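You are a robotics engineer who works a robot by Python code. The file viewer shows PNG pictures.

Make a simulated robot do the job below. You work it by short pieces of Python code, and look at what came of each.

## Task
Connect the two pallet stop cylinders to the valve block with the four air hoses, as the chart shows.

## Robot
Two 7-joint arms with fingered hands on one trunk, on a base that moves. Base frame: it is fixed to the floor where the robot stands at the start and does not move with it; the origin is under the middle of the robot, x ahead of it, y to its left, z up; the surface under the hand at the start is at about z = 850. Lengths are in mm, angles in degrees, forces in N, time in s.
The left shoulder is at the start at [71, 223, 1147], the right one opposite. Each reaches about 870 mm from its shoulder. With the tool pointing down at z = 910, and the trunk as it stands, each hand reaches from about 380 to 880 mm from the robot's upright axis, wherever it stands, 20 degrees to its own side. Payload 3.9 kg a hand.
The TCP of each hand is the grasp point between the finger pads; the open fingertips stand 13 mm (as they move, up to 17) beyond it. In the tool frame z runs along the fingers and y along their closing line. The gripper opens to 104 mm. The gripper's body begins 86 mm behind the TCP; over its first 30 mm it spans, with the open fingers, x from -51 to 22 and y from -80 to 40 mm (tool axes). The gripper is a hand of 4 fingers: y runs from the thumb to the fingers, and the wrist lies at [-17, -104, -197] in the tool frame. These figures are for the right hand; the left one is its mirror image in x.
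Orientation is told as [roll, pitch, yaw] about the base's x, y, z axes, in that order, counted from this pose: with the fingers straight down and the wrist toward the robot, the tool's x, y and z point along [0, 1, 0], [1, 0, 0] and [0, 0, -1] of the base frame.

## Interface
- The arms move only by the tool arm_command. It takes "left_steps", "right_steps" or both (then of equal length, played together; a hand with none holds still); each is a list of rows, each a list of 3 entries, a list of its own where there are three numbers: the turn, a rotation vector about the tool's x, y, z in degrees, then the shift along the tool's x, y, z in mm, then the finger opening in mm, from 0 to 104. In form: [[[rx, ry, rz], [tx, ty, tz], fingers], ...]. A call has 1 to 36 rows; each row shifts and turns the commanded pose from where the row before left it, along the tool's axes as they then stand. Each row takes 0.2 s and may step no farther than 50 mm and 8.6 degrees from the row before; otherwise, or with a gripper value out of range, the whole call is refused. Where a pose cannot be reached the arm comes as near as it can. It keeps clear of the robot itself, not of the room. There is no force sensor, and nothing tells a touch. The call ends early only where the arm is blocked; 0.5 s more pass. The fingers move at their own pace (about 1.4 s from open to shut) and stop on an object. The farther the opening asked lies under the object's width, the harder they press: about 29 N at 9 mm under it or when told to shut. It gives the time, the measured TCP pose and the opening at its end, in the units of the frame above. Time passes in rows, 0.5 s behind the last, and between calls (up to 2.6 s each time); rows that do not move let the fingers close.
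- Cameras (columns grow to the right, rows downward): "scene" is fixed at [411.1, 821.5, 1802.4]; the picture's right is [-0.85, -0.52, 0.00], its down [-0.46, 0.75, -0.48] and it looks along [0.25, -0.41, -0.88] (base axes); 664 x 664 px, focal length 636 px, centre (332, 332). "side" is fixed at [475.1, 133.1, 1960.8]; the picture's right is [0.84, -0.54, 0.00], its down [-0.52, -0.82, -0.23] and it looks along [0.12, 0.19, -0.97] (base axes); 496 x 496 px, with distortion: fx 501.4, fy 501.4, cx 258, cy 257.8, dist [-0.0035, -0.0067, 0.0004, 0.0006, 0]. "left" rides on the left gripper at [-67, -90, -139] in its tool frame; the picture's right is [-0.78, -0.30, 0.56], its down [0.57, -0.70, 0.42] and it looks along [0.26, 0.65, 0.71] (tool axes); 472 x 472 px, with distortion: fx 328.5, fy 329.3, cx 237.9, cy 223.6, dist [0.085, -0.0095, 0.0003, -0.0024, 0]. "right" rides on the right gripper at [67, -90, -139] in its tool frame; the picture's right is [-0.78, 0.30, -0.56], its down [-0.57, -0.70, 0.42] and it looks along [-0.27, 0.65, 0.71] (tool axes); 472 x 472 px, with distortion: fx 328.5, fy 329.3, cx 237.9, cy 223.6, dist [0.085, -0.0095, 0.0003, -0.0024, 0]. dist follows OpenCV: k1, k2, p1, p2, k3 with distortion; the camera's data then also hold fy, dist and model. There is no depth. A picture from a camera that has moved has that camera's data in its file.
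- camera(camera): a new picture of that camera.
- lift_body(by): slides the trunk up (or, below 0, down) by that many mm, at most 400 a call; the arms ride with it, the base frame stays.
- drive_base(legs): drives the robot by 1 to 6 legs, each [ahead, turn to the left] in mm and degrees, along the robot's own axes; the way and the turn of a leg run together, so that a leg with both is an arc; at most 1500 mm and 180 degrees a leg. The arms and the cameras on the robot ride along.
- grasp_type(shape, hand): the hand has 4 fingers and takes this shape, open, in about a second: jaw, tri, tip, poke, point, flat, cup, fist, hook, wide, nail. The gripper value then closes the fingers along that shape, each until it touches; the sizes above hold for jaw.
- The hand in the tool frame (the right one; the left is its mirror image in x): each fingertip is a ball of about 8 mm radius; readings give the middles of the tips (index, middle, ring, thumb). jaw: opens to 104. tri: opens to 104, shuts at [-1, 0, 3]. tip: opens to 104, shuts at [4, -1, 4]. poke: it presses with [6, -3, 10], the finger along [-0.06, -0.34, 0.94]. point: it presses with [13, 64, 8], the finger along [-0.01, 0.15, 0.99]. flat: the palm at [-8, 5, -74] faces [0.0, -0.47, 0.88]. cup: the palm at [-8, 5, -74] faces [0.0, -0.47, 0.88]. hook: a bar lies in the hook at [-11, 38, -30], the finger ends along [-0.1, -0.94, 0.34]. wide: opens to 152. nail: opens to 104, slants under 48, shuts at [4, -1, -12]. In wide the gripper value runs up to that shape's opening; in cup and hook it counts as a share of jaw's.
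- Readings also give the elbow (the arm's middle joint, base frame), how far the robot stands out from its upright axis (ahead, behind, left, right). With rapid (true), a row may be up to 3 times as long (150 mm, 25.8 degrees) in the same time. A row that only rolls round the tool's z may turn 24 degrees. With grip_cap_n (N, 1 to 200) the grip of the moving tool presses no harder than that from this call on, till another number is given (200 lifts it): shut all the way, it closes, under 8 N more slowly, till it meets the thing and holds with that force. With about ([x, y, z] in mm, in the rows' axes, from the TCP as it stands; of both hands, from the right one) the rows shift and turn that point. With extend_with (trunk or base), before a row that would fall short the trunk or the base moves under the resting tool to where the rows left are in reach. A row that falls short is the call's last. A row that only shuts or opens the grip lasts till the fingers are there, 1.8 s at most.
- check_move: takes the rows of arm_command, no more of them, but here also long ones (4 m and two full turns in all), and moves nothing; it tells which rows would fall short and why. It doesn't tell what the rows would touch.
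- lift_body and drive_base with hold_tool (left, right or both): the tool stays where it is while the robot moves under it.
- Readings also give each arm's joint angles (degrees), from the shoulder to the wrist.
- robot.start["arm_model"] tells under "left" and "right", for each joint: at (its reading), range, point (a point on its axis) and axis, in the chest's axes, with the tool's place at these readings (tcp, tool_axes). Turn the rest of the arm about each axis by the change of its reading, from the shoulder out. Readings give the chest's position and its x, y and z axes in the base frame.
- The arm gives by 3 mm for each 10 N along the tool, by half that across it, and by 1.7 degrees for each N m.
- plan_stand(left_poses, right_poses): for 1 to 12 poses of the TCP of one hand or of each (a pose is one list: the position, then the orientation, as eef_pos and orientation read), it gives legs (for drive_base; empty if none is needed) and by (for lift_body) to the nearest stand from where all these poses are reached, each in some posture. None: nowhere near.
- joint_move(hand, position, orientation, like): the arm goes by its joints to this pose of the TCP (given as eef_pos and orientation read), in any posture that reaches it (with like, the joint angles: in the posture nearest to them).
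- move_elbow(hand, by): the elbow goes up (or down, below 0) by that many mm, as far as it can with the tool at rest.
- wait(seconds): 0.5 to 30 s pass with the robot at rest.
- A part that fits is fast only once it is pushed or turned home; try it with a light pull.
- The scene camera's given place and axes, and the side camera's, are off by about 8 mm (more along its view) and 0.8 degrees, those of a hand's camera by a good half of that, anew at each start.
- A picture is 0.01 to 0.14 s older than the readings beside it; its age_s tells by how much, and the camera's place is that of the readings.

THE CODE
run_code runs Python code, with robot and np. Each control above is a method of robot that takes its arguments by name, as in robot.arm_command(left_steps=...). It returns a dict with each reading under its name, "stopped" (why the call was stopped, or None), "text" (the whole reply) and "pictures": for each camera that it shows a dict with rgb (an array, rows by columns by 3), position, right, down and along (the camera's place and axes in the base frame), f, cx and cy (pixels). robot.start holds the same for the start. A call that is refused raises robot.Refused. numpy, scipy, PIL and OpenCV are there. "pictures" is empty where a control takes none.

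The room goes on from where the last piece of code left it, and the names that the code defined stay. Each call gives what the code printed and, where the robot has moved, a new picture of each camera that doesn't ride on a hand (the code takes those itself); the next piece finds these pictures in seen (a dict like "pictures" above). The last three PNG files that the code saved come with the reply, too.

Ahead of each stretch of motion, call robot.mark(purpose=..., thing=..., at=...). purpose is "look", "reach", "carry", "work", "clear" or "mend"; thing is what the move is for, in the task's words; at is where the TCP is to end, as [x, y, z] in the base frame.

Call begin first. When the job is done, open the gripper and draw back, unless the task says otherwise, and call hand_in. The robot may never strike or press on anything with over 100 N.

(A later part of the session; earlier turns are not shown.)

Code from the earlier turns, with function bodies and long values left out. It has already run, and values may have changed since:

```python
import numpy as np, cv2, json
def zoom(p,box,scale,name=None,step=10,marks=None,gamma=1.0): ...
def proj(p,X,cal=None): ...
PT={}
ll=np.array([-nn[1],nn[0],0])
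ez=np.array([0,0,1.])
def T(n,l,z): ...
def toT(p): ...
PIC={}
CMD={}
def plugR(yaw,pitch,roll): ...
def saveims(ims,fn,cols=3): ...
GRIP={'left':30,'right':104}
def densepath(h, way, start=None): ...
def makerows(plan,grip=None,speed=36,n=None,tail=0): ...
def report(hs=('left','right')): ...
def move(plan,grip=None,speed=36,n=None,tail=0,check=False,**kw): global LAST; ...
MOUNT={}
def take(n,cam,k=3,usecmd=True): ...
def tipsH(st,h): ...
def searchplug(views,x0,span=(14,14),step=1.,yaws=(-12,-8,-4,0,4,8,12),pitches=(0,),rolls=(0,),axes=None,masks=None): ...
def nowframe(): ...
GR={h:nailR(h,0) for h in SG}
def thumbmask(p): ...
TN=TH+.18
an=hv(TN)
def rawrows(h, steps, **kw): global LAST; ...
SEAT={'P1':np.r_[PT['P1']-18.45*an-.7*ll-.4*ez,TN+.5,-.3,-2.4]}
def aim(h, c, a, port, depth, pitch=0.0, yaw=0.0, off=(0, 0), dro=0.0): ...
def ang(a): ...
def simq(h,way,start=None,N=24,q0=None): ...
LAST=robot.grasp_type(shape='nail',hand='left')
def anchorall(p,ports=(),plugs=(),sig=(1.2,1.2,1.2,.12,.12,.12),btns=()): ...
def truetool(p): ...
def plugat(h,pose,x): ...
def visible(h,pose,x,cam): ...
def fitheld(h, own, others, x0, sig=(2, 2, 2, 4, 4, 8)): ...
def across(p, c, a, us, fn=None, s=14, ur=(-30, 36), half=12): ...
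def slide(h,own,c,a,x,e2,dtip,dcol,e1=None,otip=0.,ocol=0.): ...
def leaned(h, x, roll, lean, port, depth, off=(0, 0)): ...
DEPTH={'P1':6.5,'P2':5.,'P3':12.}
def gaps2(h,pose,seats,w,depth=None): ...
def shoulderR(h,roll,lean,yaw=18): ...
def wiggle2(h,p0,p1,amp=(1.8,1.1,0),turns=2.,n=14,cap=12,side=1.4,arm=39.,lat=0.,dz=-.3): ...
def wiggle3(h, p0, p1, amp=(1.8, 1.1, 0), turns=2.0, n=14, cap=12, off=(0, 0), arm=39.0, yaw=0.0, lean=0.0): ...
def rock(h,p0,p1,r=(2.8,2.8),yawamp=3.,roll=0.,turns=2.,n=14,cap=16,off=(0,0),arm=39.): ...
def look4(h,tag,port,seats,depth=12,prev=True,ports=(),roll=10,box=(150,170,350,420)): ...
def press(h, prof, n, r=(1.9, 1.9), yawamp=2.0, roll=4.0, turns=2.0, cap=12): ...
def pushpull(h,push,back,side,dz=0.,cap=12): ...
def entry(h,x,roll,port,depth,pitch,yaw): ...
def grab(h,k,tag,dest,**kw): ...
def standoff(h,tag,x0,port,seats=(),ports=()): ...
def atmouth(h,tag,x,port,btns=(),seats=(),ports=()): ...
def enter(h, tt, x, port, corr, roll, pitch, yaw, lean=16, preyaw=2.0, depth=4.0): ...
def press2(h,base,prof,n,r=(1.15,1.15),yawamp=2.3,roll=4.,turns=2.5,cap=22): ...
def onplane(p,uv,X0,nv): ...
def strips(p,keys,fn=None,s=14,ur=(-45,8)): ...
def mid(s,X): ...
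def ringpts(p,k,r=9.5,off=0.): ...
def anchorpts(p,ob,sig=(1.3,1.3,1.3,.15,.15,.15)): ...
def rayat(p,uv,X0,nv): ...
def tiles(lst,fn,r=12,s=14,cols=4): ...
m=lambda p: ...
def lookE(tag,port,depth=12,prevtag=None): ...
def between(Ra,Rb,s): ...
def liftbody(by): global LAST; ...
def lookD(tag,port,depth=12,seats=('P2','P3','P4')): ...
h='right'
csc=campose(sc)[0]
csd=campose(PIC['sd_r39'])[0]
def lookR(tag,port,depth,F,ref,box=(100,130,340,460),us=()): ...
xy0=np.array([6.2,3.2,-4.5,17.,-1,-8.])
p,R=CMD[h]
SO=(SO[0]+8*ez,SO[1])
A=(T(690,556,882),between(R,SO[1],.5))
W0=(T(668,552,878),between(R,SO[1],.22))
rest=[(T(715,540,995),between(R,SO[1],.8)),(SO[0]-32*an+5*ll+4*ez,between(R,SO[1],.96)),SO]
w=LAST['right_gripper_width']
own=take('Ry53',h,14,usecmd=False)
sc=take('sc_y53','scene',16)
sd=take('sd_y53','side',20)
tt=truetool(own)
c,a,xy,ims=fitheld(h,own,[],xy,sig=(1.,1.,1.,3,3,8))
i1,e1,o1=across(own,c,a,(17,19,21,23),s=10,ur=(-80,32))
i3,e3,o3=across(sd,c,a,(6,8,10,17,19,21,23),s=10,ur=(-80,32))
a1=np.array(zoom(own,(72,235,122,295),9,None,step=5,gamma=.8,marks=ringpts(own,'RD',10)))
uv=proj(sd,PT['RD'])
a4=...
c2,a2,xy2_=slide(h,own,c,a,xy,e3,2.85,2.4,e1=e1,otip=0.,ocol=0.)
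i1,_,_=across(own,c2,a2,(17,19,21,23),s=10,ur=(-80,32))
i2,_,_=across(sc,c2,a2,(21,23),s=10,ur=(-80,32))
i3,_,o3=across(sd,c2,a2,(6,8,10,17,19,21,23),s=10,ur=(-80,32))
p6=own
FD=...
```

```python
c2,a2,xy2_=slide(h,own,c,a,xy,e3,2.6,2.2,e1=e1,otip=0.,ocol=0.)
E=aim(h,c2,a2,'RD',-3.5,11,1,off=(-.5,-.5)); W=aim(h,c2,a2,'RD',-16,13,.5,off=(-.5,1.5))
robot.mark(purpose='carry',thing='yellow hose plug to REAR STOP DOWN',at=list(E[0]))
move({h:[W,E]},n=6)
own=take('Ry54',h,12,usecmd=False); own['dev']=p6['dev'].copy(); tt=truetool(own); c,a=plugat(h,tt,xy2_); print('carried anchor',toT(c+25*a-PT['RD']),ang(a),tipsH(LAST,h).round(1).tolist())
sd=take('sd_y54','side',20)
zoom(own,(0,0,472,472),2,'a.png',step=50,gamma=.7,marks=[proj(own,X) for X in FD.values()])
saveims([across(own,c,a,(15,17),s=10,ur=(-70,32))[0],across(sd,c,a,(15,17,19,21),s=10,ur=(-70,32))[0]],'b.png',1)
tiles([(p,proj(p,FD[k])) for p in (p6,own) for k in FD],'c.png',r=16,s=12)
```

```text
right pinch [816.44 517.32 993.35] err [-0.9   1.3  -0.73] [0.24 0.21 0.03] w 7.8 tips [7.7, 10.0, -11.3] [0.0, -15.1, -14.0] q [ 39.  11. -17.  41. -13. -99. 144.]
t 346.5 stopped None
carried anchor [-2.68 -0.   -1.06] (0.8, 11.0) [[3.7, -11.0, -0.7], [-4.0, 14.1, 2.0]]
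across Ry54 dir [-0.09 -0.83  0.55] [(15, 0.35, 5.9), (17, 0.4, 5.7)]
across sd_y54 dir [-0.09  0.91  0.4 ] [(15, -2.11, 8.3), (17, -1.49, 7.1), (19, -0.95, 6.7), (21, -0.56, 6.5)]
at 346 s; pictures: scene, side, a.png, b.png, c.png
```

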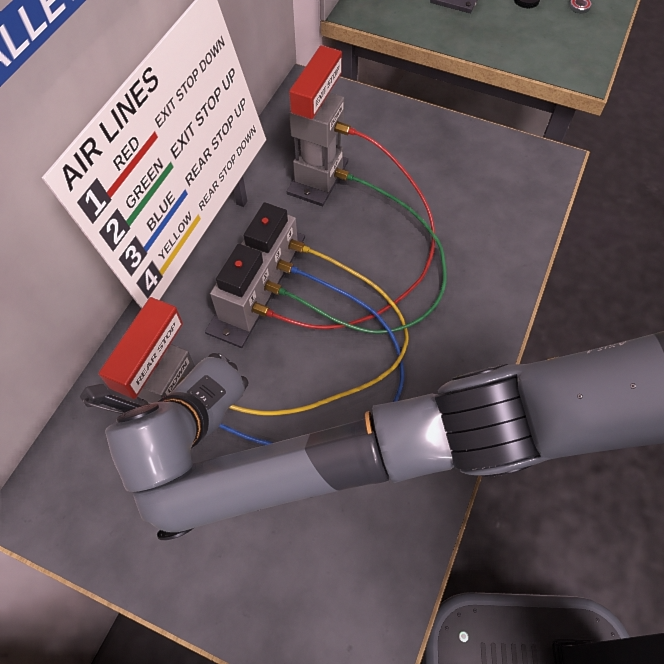

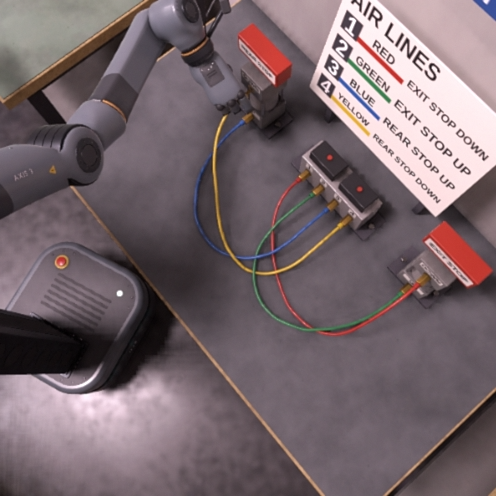

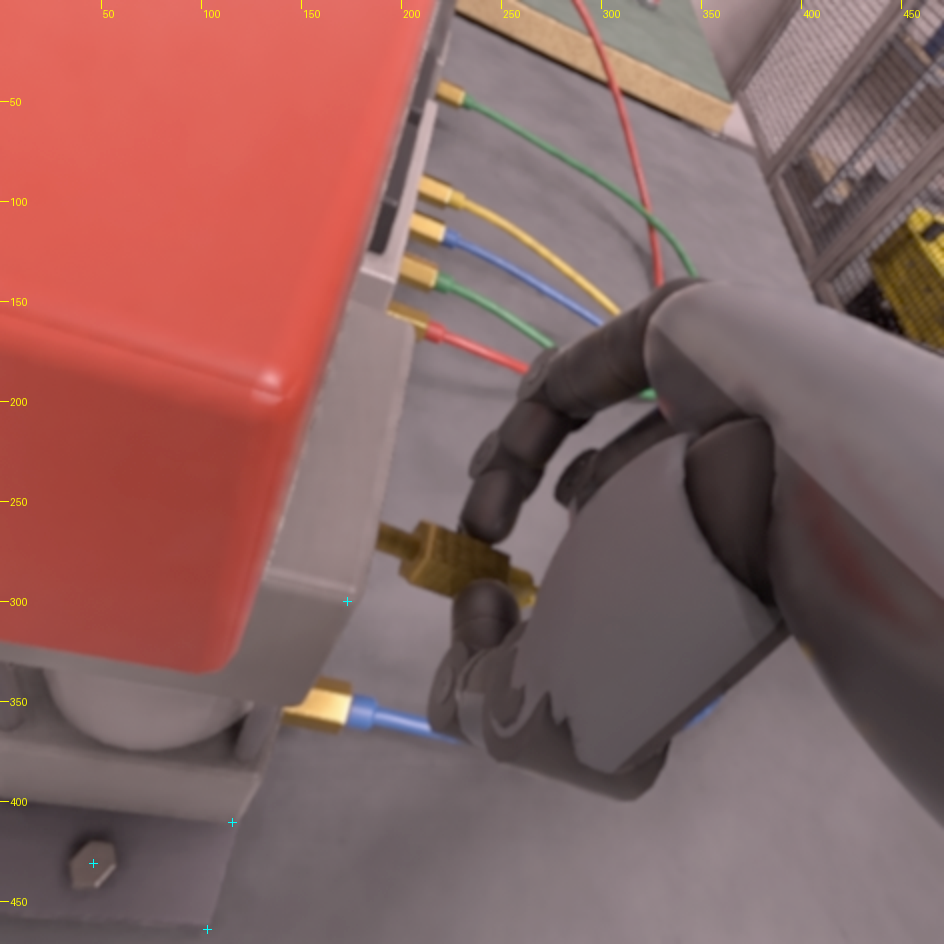

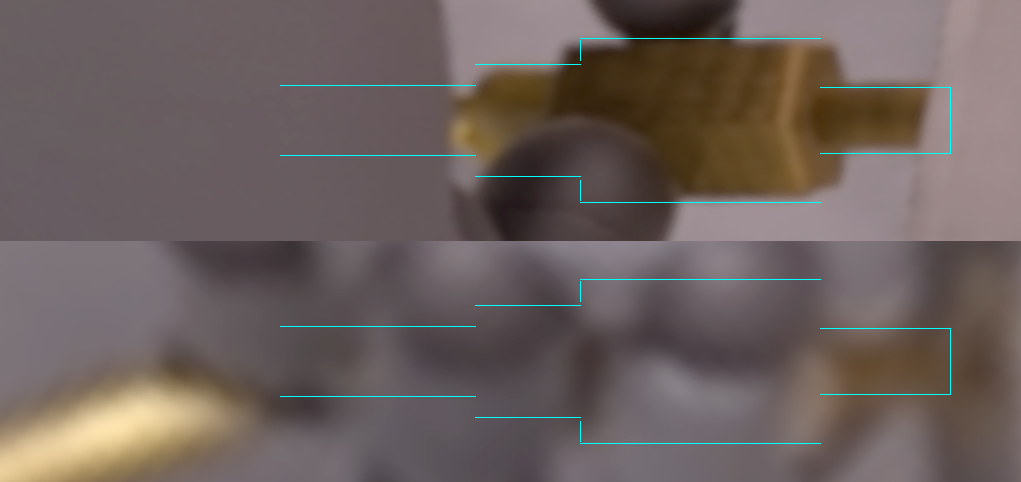

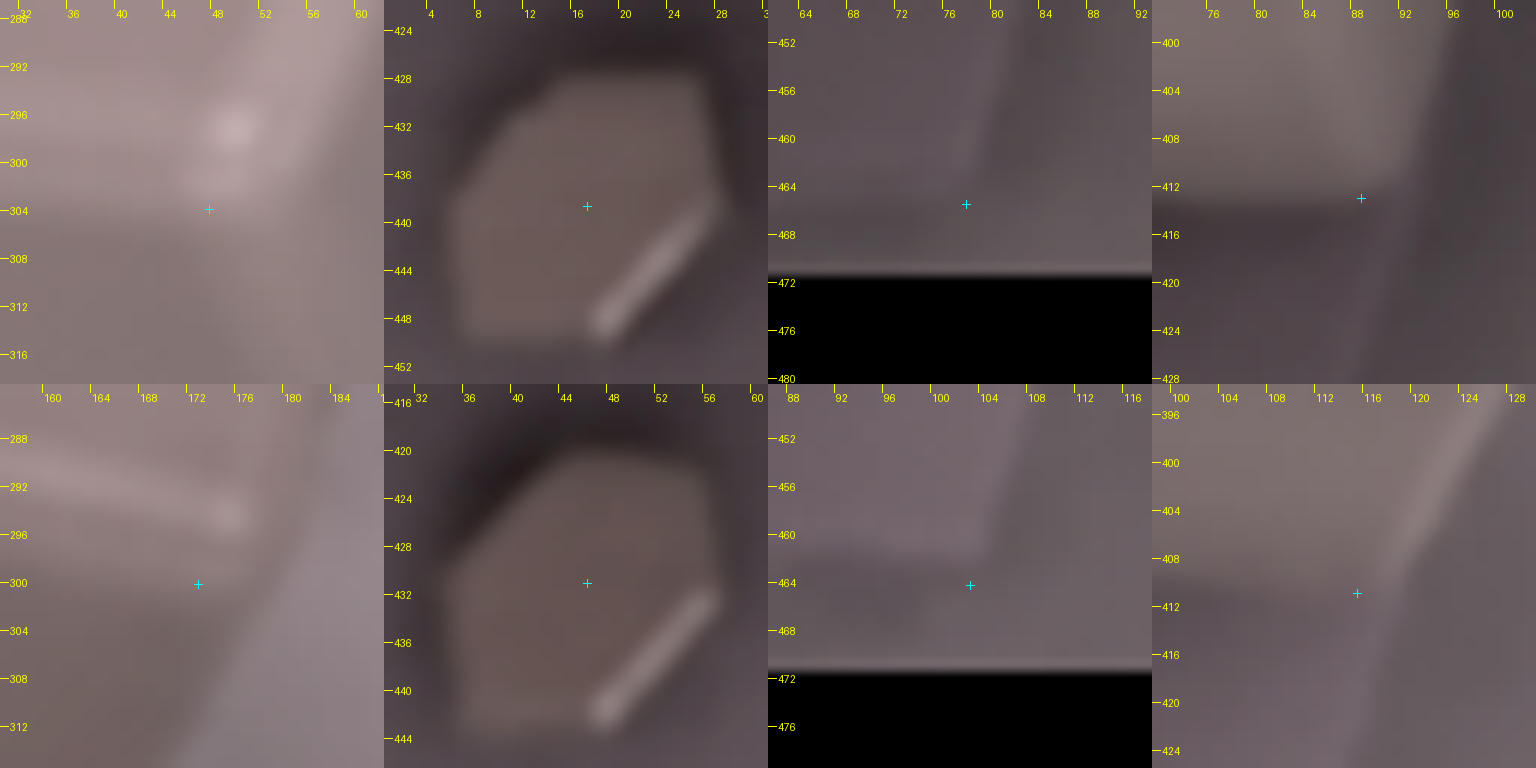

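```python
for lean in (15,18): print(lean,gaps2(h,leaned(h,xy2_,-7,lean,'RD',12),[],8))
robot.mark(purpose='work',thing='yellow hose plug into REAR STOP DOWN',at=list(leaned(h,xy2_,-7,18,'RD',4)[0]))
enter(h,tt,xy2_,'RD',(-.55,.3),-7,8,.7,lean=18,preyaw=0.)
own,sd=lookR('y55','RD',2.5,FD,p6,us=(5,8,15,17,19))
```

```text
15 {'Rhi': (3.2, 6), 'chart': 93.1}
18 {'Rhi': (3.5, 6), 'chart': 102.4}
right pinch [ 824.27  517.37 1000.03] err [-0.43 -0.13 -1.13] [0.29 0.01 0.03] w 7.5 tips [7.7, 10.0, -11.3] [-1.5, -15.3, -13.0] q [ 36.  12. -17.  47. -16. -97. 148.]
t 348.1 stopped None
tips [[3.7, -11.0, -0.7], [-5.5, 14.3, 1.0]] true-cmd [ 0.09  0.12 -0.88]
across Ry55 dir [ 0.   -0.86  0.5 ] []
across sd_y55 dir [-0.    0.9   0.43] [(5, 2.03, 7.7), (8, 0.16, 10.0), (15, -0.09, 7.2), (17, 0.24, 7.2), (19, 0.16, 7.3)]
at 348 s; pictures: scene, side, a.png, b.png, c.png
```

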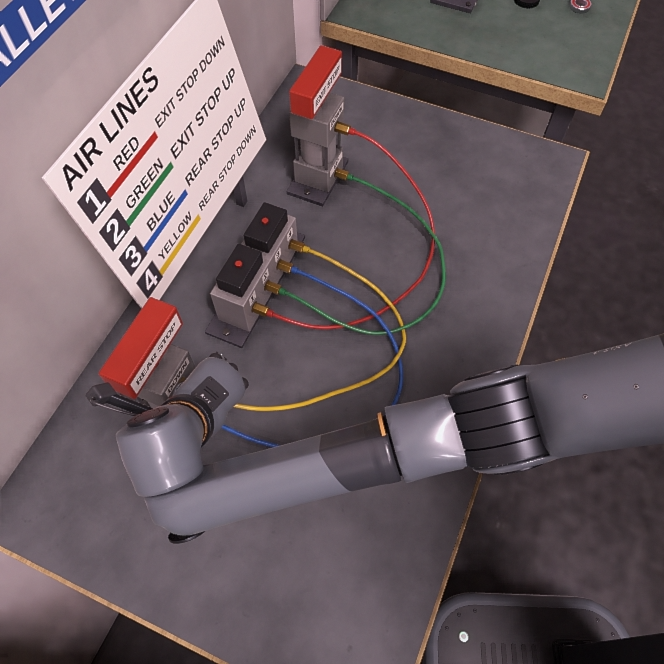

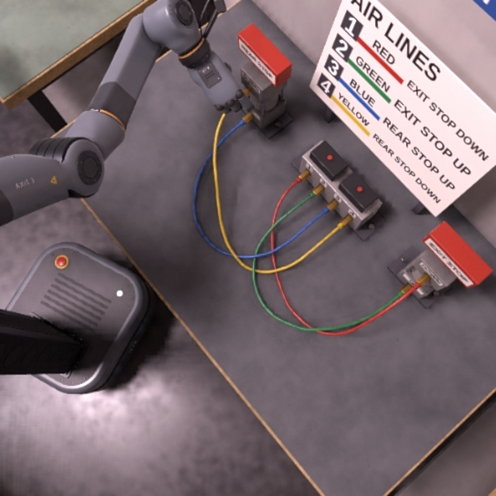

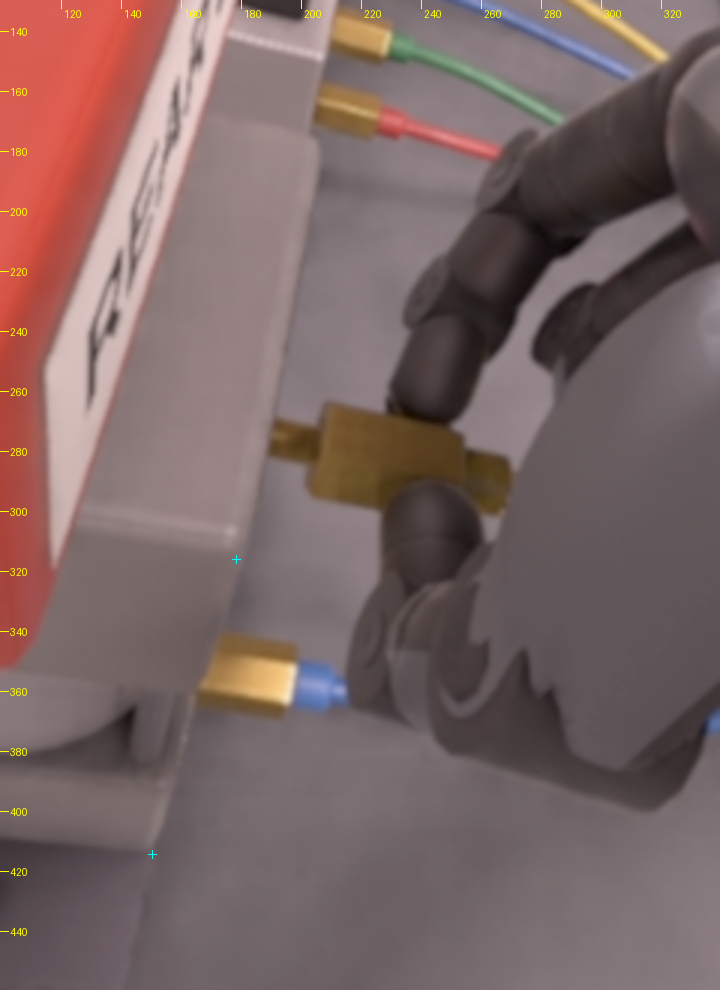

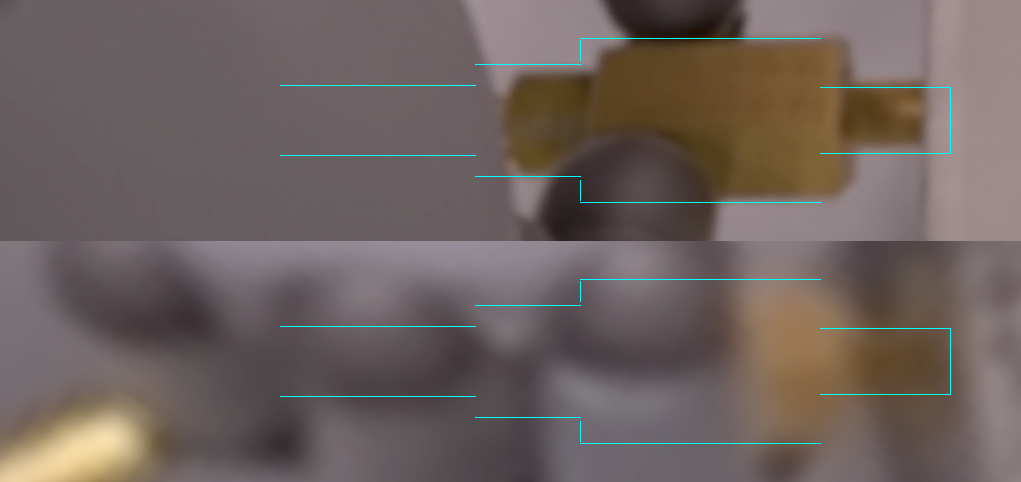

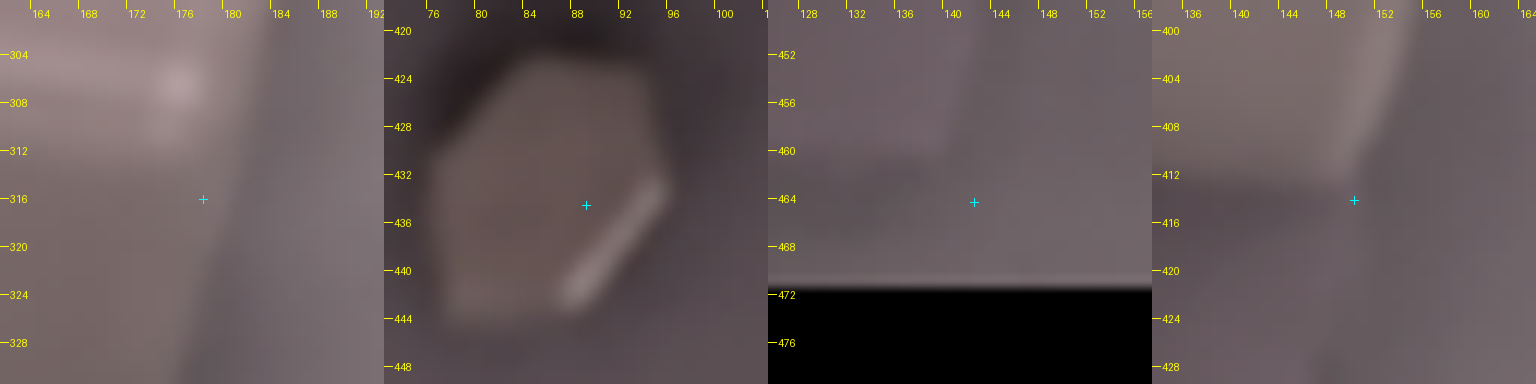

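```python
robot.mark(purpose='work',thing='yellow hose plug into REAR STOP DOWN',at=list(CMD[h][0]+13*an))
press2(h,CMD[h],[(.15,2,-.2,1.),(.45,7,.1,1.6),(.92,13,.3,2.2),(1,13,.3,2.2)],22,r=(1.3,1.3),turns=3.7,cap=23)
own,sd=lookR('y56','RD',12,FD,p6)
```

```text
right pinch [ 833.    517.74 1001.62] err [-4.71 -0.14 -1.73] [0.09 0.03 0.03] w 6.1 tips [7.7, 10.0, -11.3] [-1.5, -15.3, -13.0] q [ 39.  12. -18.  42. -13. -96. 149.]
t 352.9 stopped None
tips [[3.7, -11.0, -0.7], [-5.5, 14.3, 1.0]] true-cmd [-3.92  0.1  -1.51]
across Ry56 dir [ 0.   -0.86  0.5 ] []
across sd_y56 dir [-0.    0.9   0.43] []
at 353 s; pictures: scene, side, a.png, b.png, c.png
```

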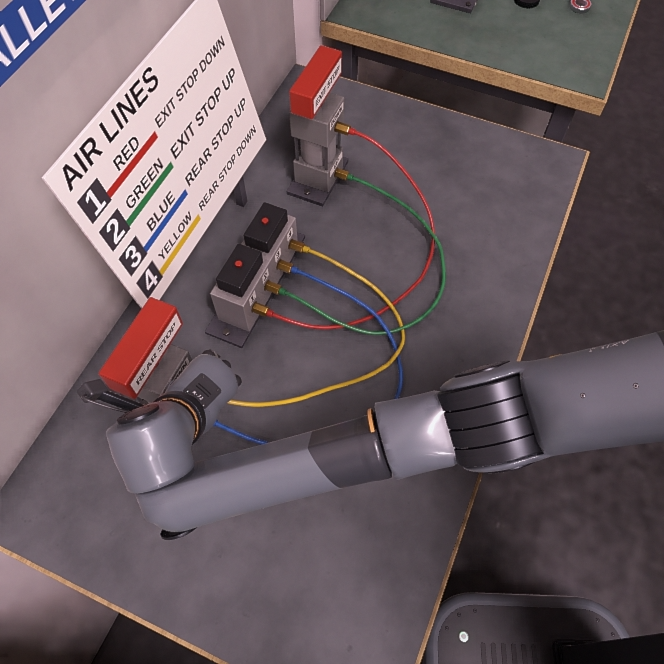

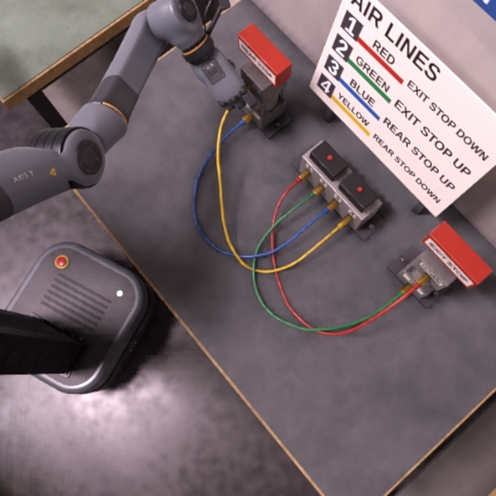

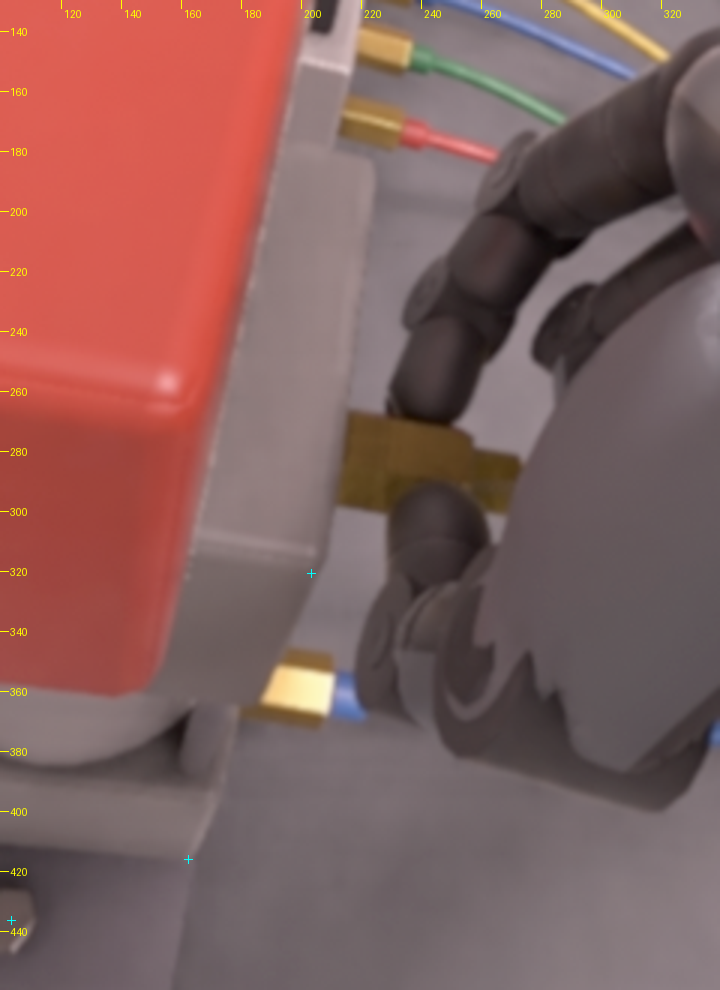

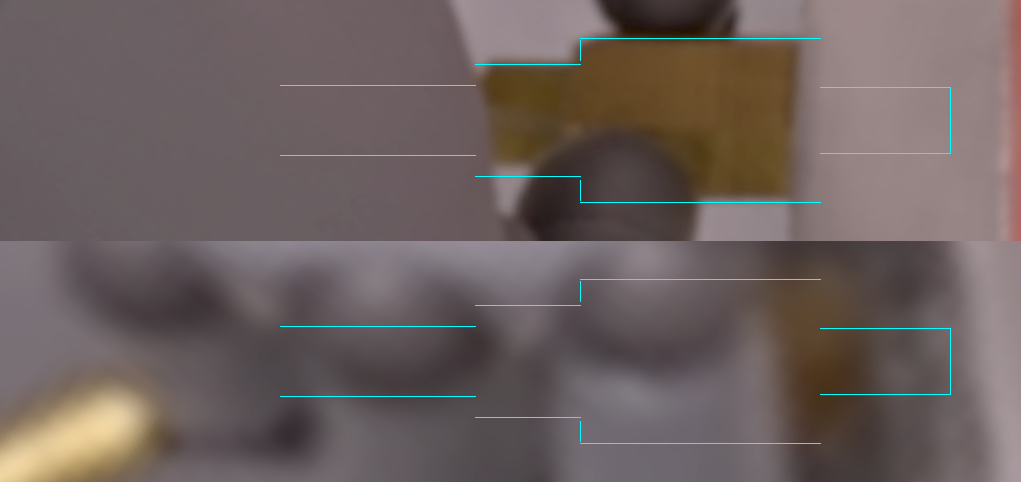

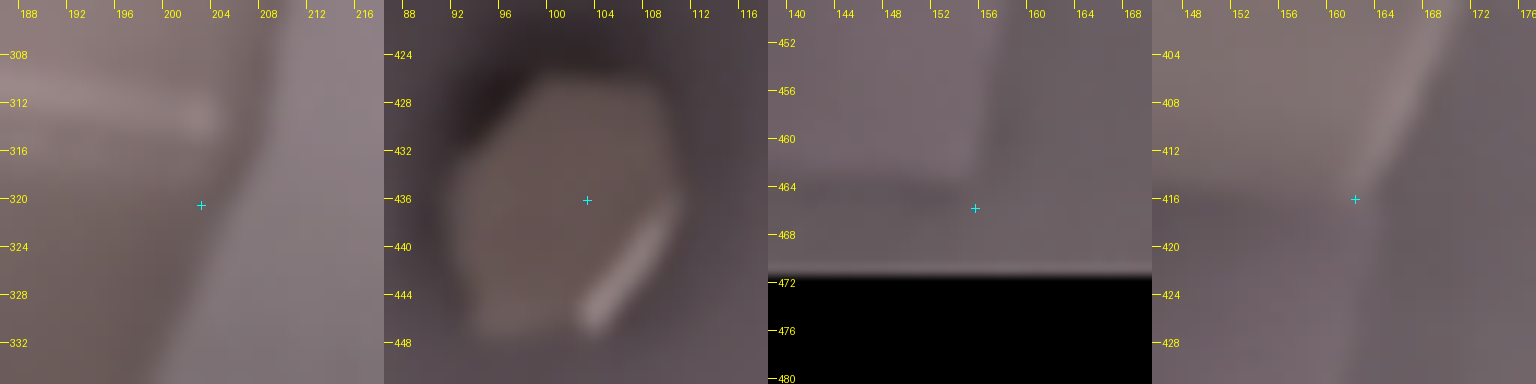

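```python
press2(h,CMD[h],[(.3,1.,.2,0),(.8,2.2,.4,.1),(1,2.2,.4,.1)],8,r=(1.,1.),yawamp=2.,roll=3.,turns=1.3,cap=25)
own,sd=lookR('y57','RD',12,FD,p6)
```

```text
right pinch [ 835.41  518.19 1000.43] err [-4.52 -0.07 -3.03] [ 0.2   0.12 -0.17] w 6.0 tips [7.7, 10.0, -11.3] [-1.5, -15.3, -13.0] q [ 40.  12. -18.  41. -13. -95. 149.]
t 355.1 stopped None
tips [[3.7, -11.0, -0.7], [-5.5, 14.3, 1.0]] true-cmd [-4.44  0.36 -2.1 ]
across Ry57 dir [ 0.   -0.86  0.5 ] []
across sd_y57 dir [-0.    0.9   0.43] []
at 355 s; pictures: scene, side, a.png, b.png, c.png
```

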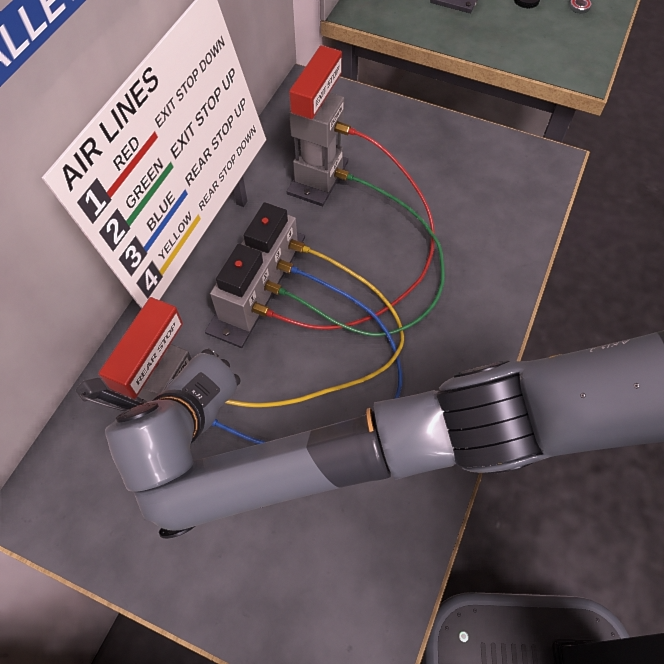

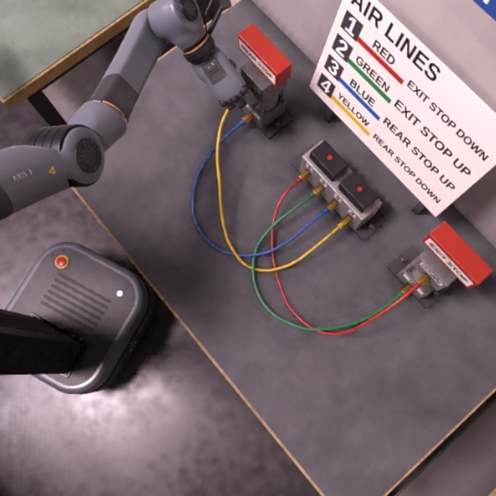

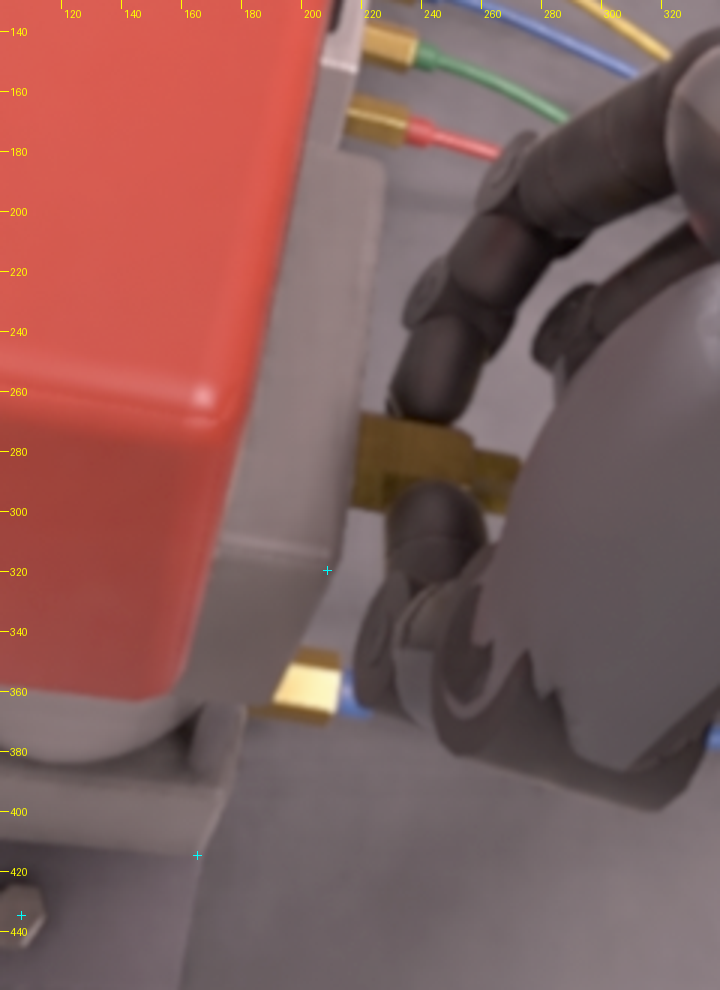

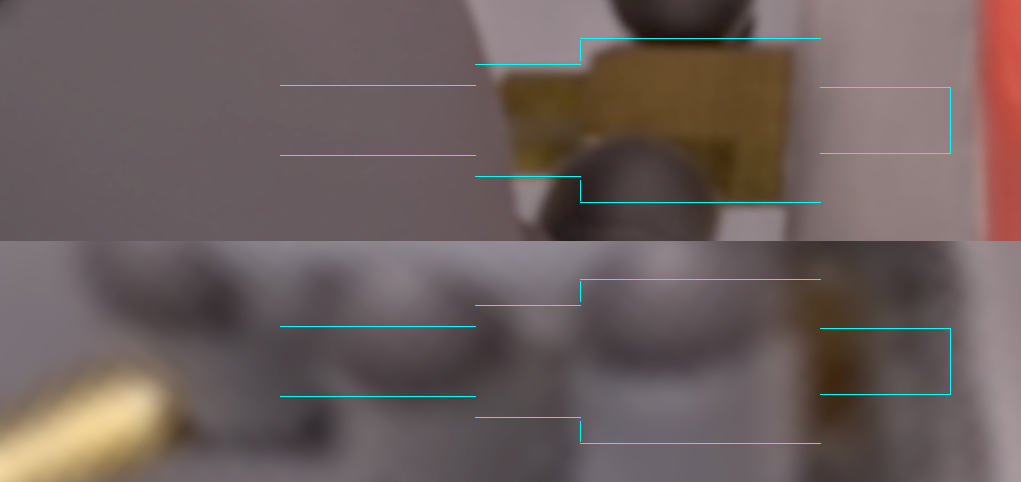

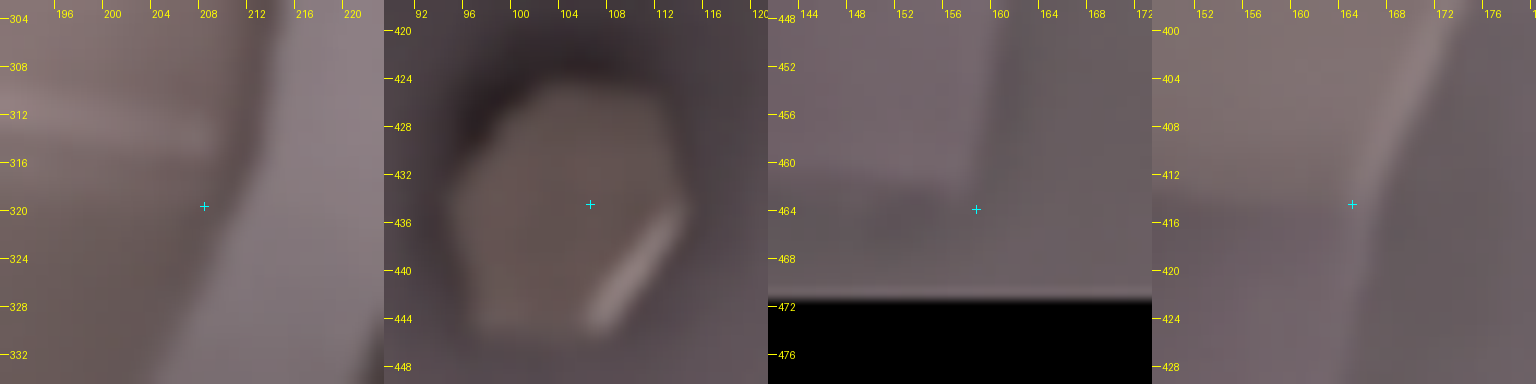

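```python
anchorpts(own,[(FD['hiTop'],(206.3,320),.6),(FD['bolt'],(104.7,434.7),.6),(FD['loBot'],(163,414.7),1.)]+[(SEAT[k][:3],proj(own,searchplug([own],SEAT[k],(3,3),.7,yaws=(0,),masks=[thumbmask(own)])[:3]),1.) for k in ('P1','P2')])
def rearmarks(p,k,ro,d=12):
    Rr=plugR(TN,0,ro); return [proj(p,PT[k]+(d-37)*an+Rr@np.array([0,np.cos(t),np.sin(t)])*8.66) for t in np.radians(np.arange(0,360,60)) if np.sin(t+np.radians(ro))>-.3]
zoom(own,(175,250,290,385),7,'a.png',step=10,gamma=.6,marks=rearmarks(own,'RD',-7)+rearmarks(own,'RU',-20))
```

```text
anchor Ry57 [[-0.3, 0.0], [0.4, 0.0], [1.0, 0.1], [-0.0, -0.9], [-1.2, -0.1]] [-0.2  -0.72  0.54  0.13  0.05 -0.18]
at 355 s; pictures: a.png
```

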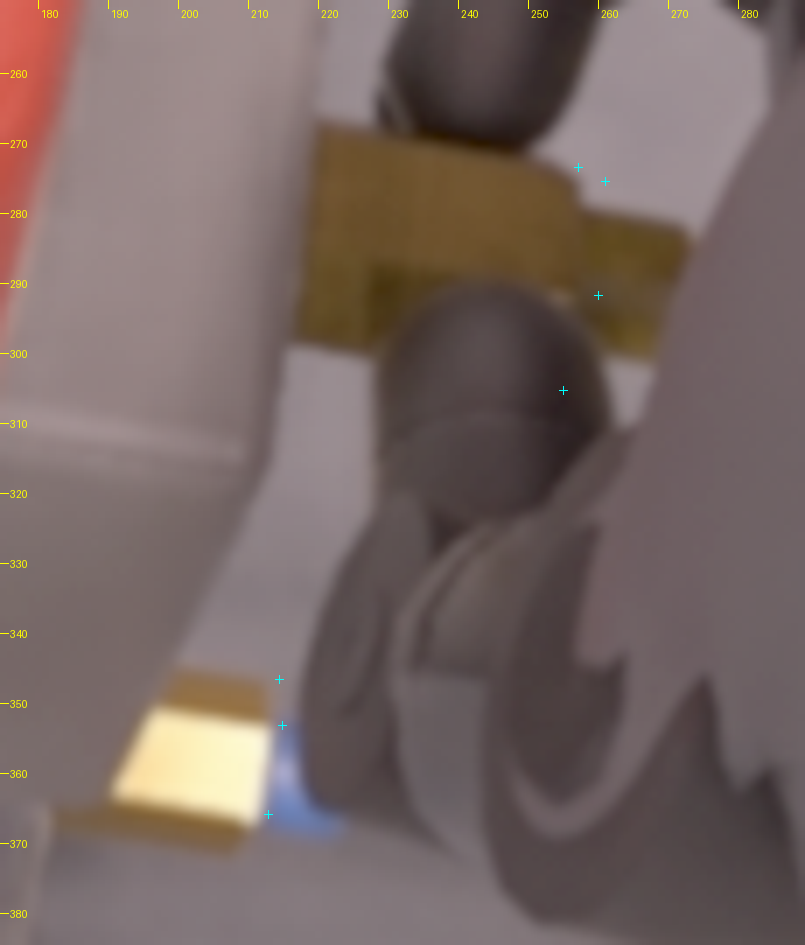

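```python
robot.mark(purpose='work',thing='yellow hose plug in REAR STOP DOWN',at=list(CMD[h][0]-8.5*an))
p,R=CMD[h]; p1=p+1.5*an; p2=p-8.5*an-.2*ll-1.8*ez
rawrows(h,[((p1,R),0),((p1+1e-3*an,R),0),((p1*.65+p2*.35,R),0),((p1*.25+p2*.75,R),0),((p2,R),0)],grip_cap_n=20)
own=take('Ry58',h,10,usecmd=False)
saveims([np.array(zoom(PIC[k],(175,240,295,385),5,None,step=10,gamma=.6)) for k in ('Ry57','Ry58')],'a.png',2)
DEPTH['RD']=12.; p,R=CMD[h]; up=(R@GR[h].T)@ez
B_,Rb=nowframe(); pl,Rl=CMD['left']; Mx=np.diag([1,-1,1.]); Tx=np.diag([-1,1,1.])
park=(B_+Rb@Mx@Rb.T@(pl-B_), Rb@Mx@Rb.T@Rl@Tx); print(toT(park[0]))
way=[(p+28*up-12*an,R),(T(745,522,1055),between(R,park[1],.35)),park]; simq(h,way,N=12); f,L=densepath(h,way)
for u in np.linspace(0,.4,6): print(round(u,2),gaps2(h,f(u),['RD'],24))
```

```text
right pinch [ 832.97  517.75 1001.43] err [ 1.6  -0.22 -0.23] [ 0.48 -0.11  0.33] w 6.1 tips [7.7, 10.0, -11.3] [1.7, -15.2, -12.9] q [ 38.  12. -18.  44. -14. -96. 148.]
t 356.3 stopped None
[ 610.93  503.47 1061.69]
  0.25 [  23.   13.  -17.   76.  -22. -108.  134.] 0.0 elbow [ 414.  455. 1184.] tcp [ 778.  522. 1041.]
  0.50 [   8.   19.  -20.  100.  -22. -103.  111.] 0.0 elbow [ 356.  395. 1163.] tcp [ 726.  522. 1057.]
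  0.75 [ -5.  25. -21. 118. -17. -95.  95.] 0.0 elbow [ 302.  338. 1167.] tcp [ 670.  515. 1060.]
  1.00 [-19.  34. -20. 132.  -9. -85.  79.] 0.0 elbow [ 250.  277. 1196.] tcp [ 611.  503. 1062.]
0.0 {'Rhi': (4.8, 6), 'chart': 103.8, 'RD': (4.4, 0)}
0.08 {'chart': 126.9, 'RD': (22.0, 0)}
0.16 {'chart': 148.7, 'RD': (37.7, 0)}
0.24 {'chart': 173.9, 'RD': (50.7, 0)}
0.32 {'chart': 201.5, 'RD': (60.9, 0)}
0.4 {'chart': 229.0, 'RD': (67.1, 0)}
at 356 s; pictures: scene, side, a.png
```

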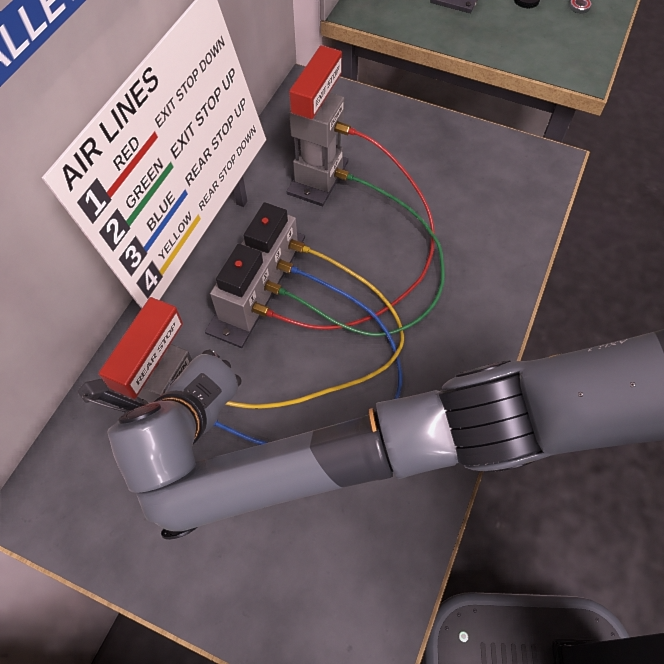

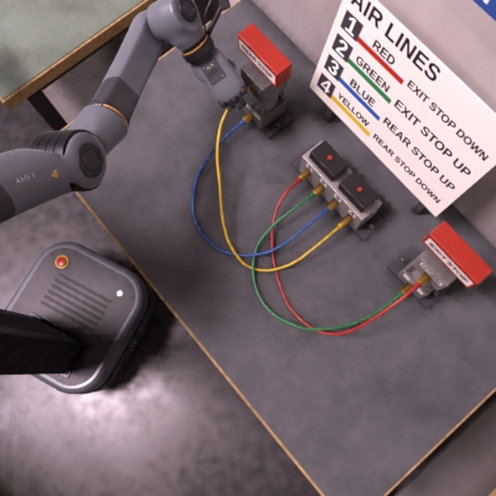

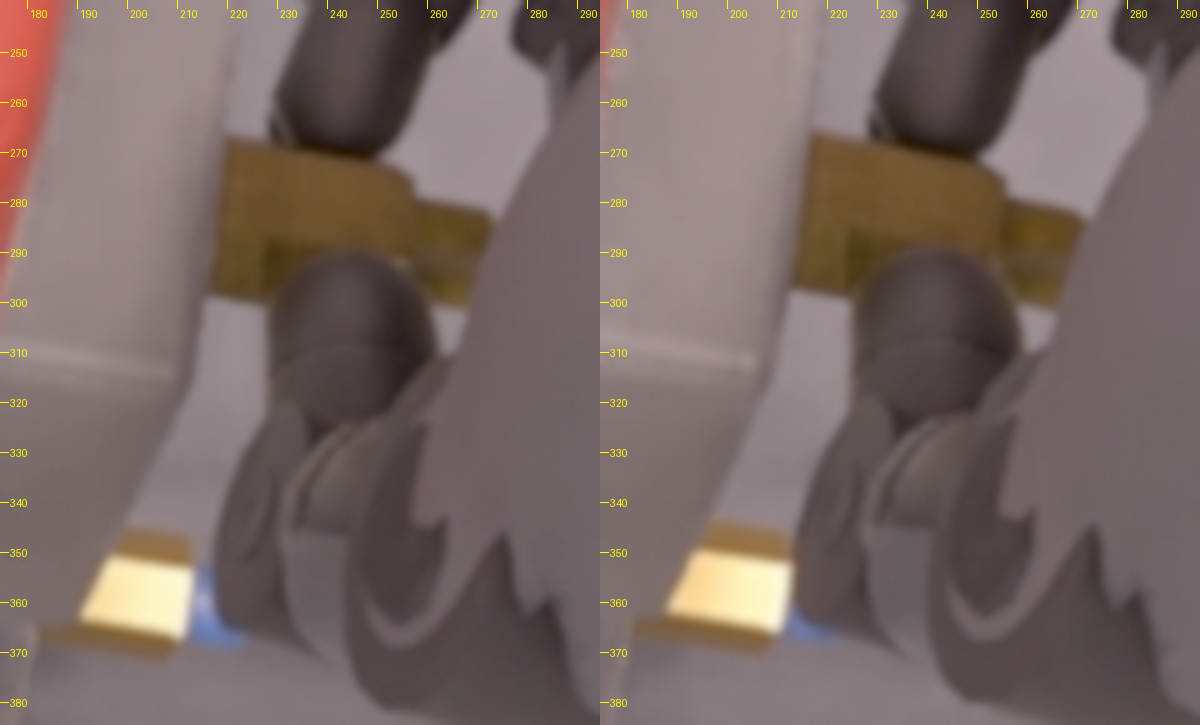

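```python
robot.mark(purpose='clear',thing='yellow hose plug in REAR STOP DOWN',at=list(park[0]))
rawrows(h,[((p+1.2*an,R),0),((p+1.2*an,R),24)])
g=lambda u:24+min(1,max(0,(u-.25)/.6))*76
rows,ends=makerows({h:way},{h:g})
rows['left']=[[[0,0,0],[0,0,0],r[2]] for r in rows[h]]
LAST=robot.arm_command(right_steps=rows[h],left_steps=rows['left']); CMD[h]=ends[h]; GRIP['left']=GRIP['right']=100; report()
sc=take('sc_end','scene',20); sd=take('sd_end','side',20); own=take('Rend',h,10,usecmd=False)
ks=['P1','P2','P3','P4','EU','ED','RU','RD']
a=strips(sc,ks,s=8); b=strips(sd,ks,s=8); saveims([x for i in range(4) for x in (a[i],b[i],a[i+4],b[i+4])],'a.png',4)
zoom(own,(0,0,472,472),2,'b.png',step=50,gamma=.7)
```

```text
right pinch [ 833.6   518.2  1001.23] err [ 1.06  0.19 -0.43] [ 0.36 -0.3   0.13] w 24.8 tips [8.6, 18.8, -12.5] [-0.3, -21.4, -13.3] q [ 38.  12. -18.  44. -14. -96. 149.]
t 357.9 stopped None
left pinch [ 394.02 1054.24 1073.96] err [ 0.02  3.74 -0.19] [-0.19  0.13 -0.05] w 95.6 tips [-11.7, 56.9, 4.5] [0.4, -57.9, 2.1] q [-16.  42. -23. 132.  -4. -84.  86.]
right pinch [ 611.75  507.67 1073.65] err [ 0.49  1.78 -0.49] [-0.12 -0.47  0.25] w 98.8 tips [11.9, 51.9, 5.2] [0.0, -58.2, 2.5] q [-17.  43. -24. 132.  -5. -84.  87.]
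t 361.5 stopped None
at 361 s; pictures: scene, side, a.png, b.png
```

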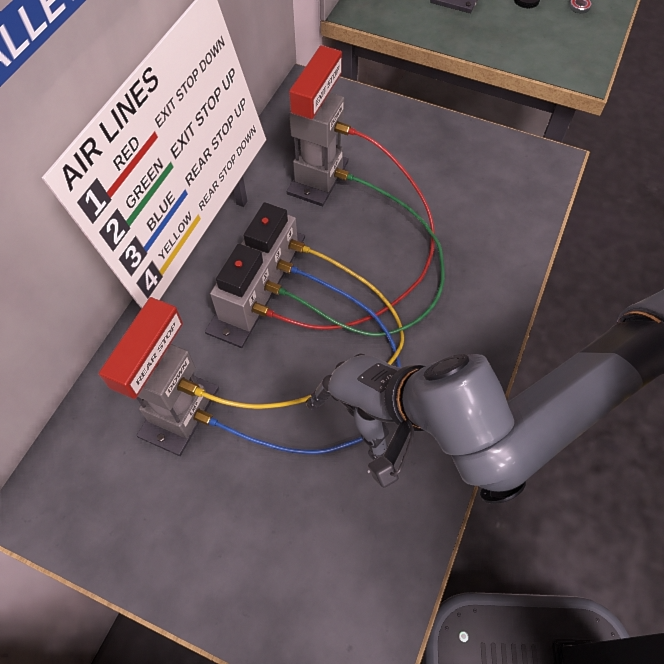

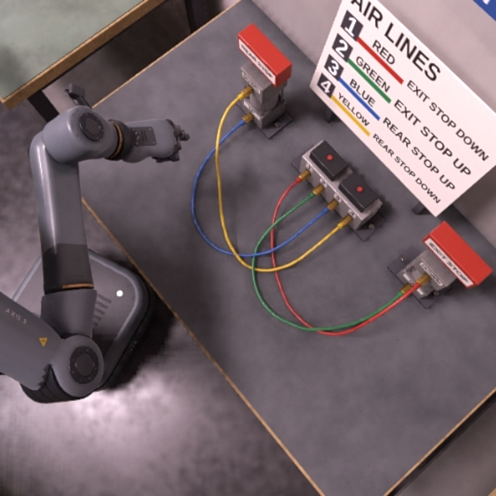

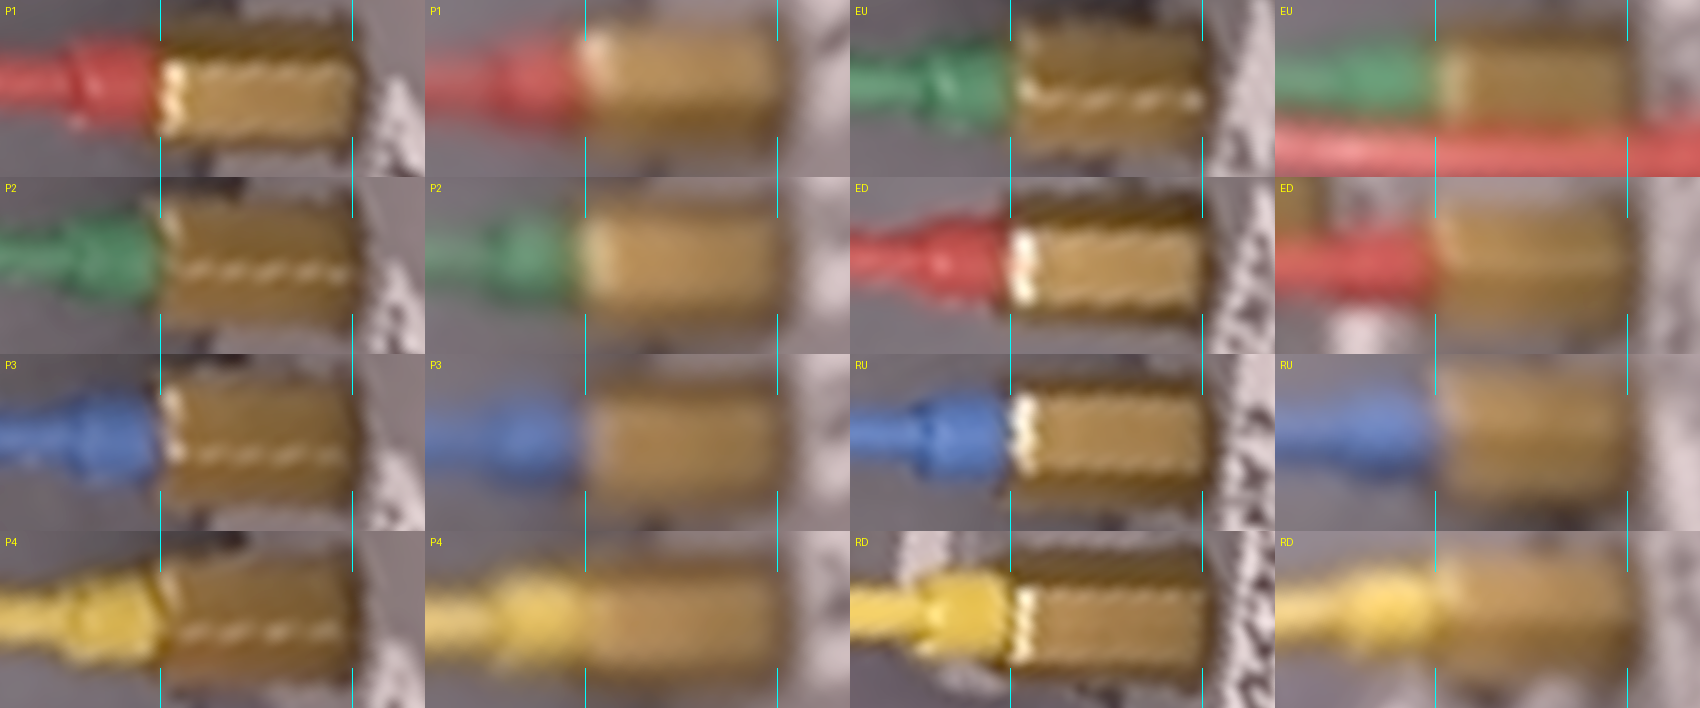

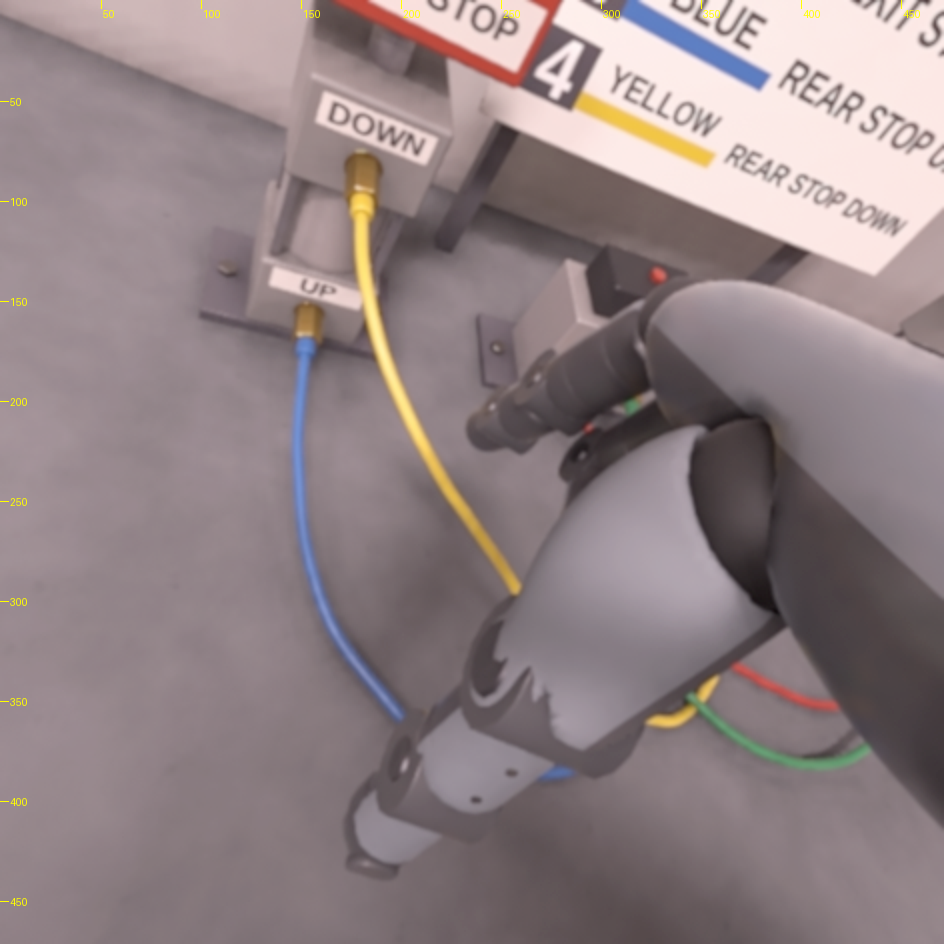

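Request:
hand_in()

```text
Handed in.
```

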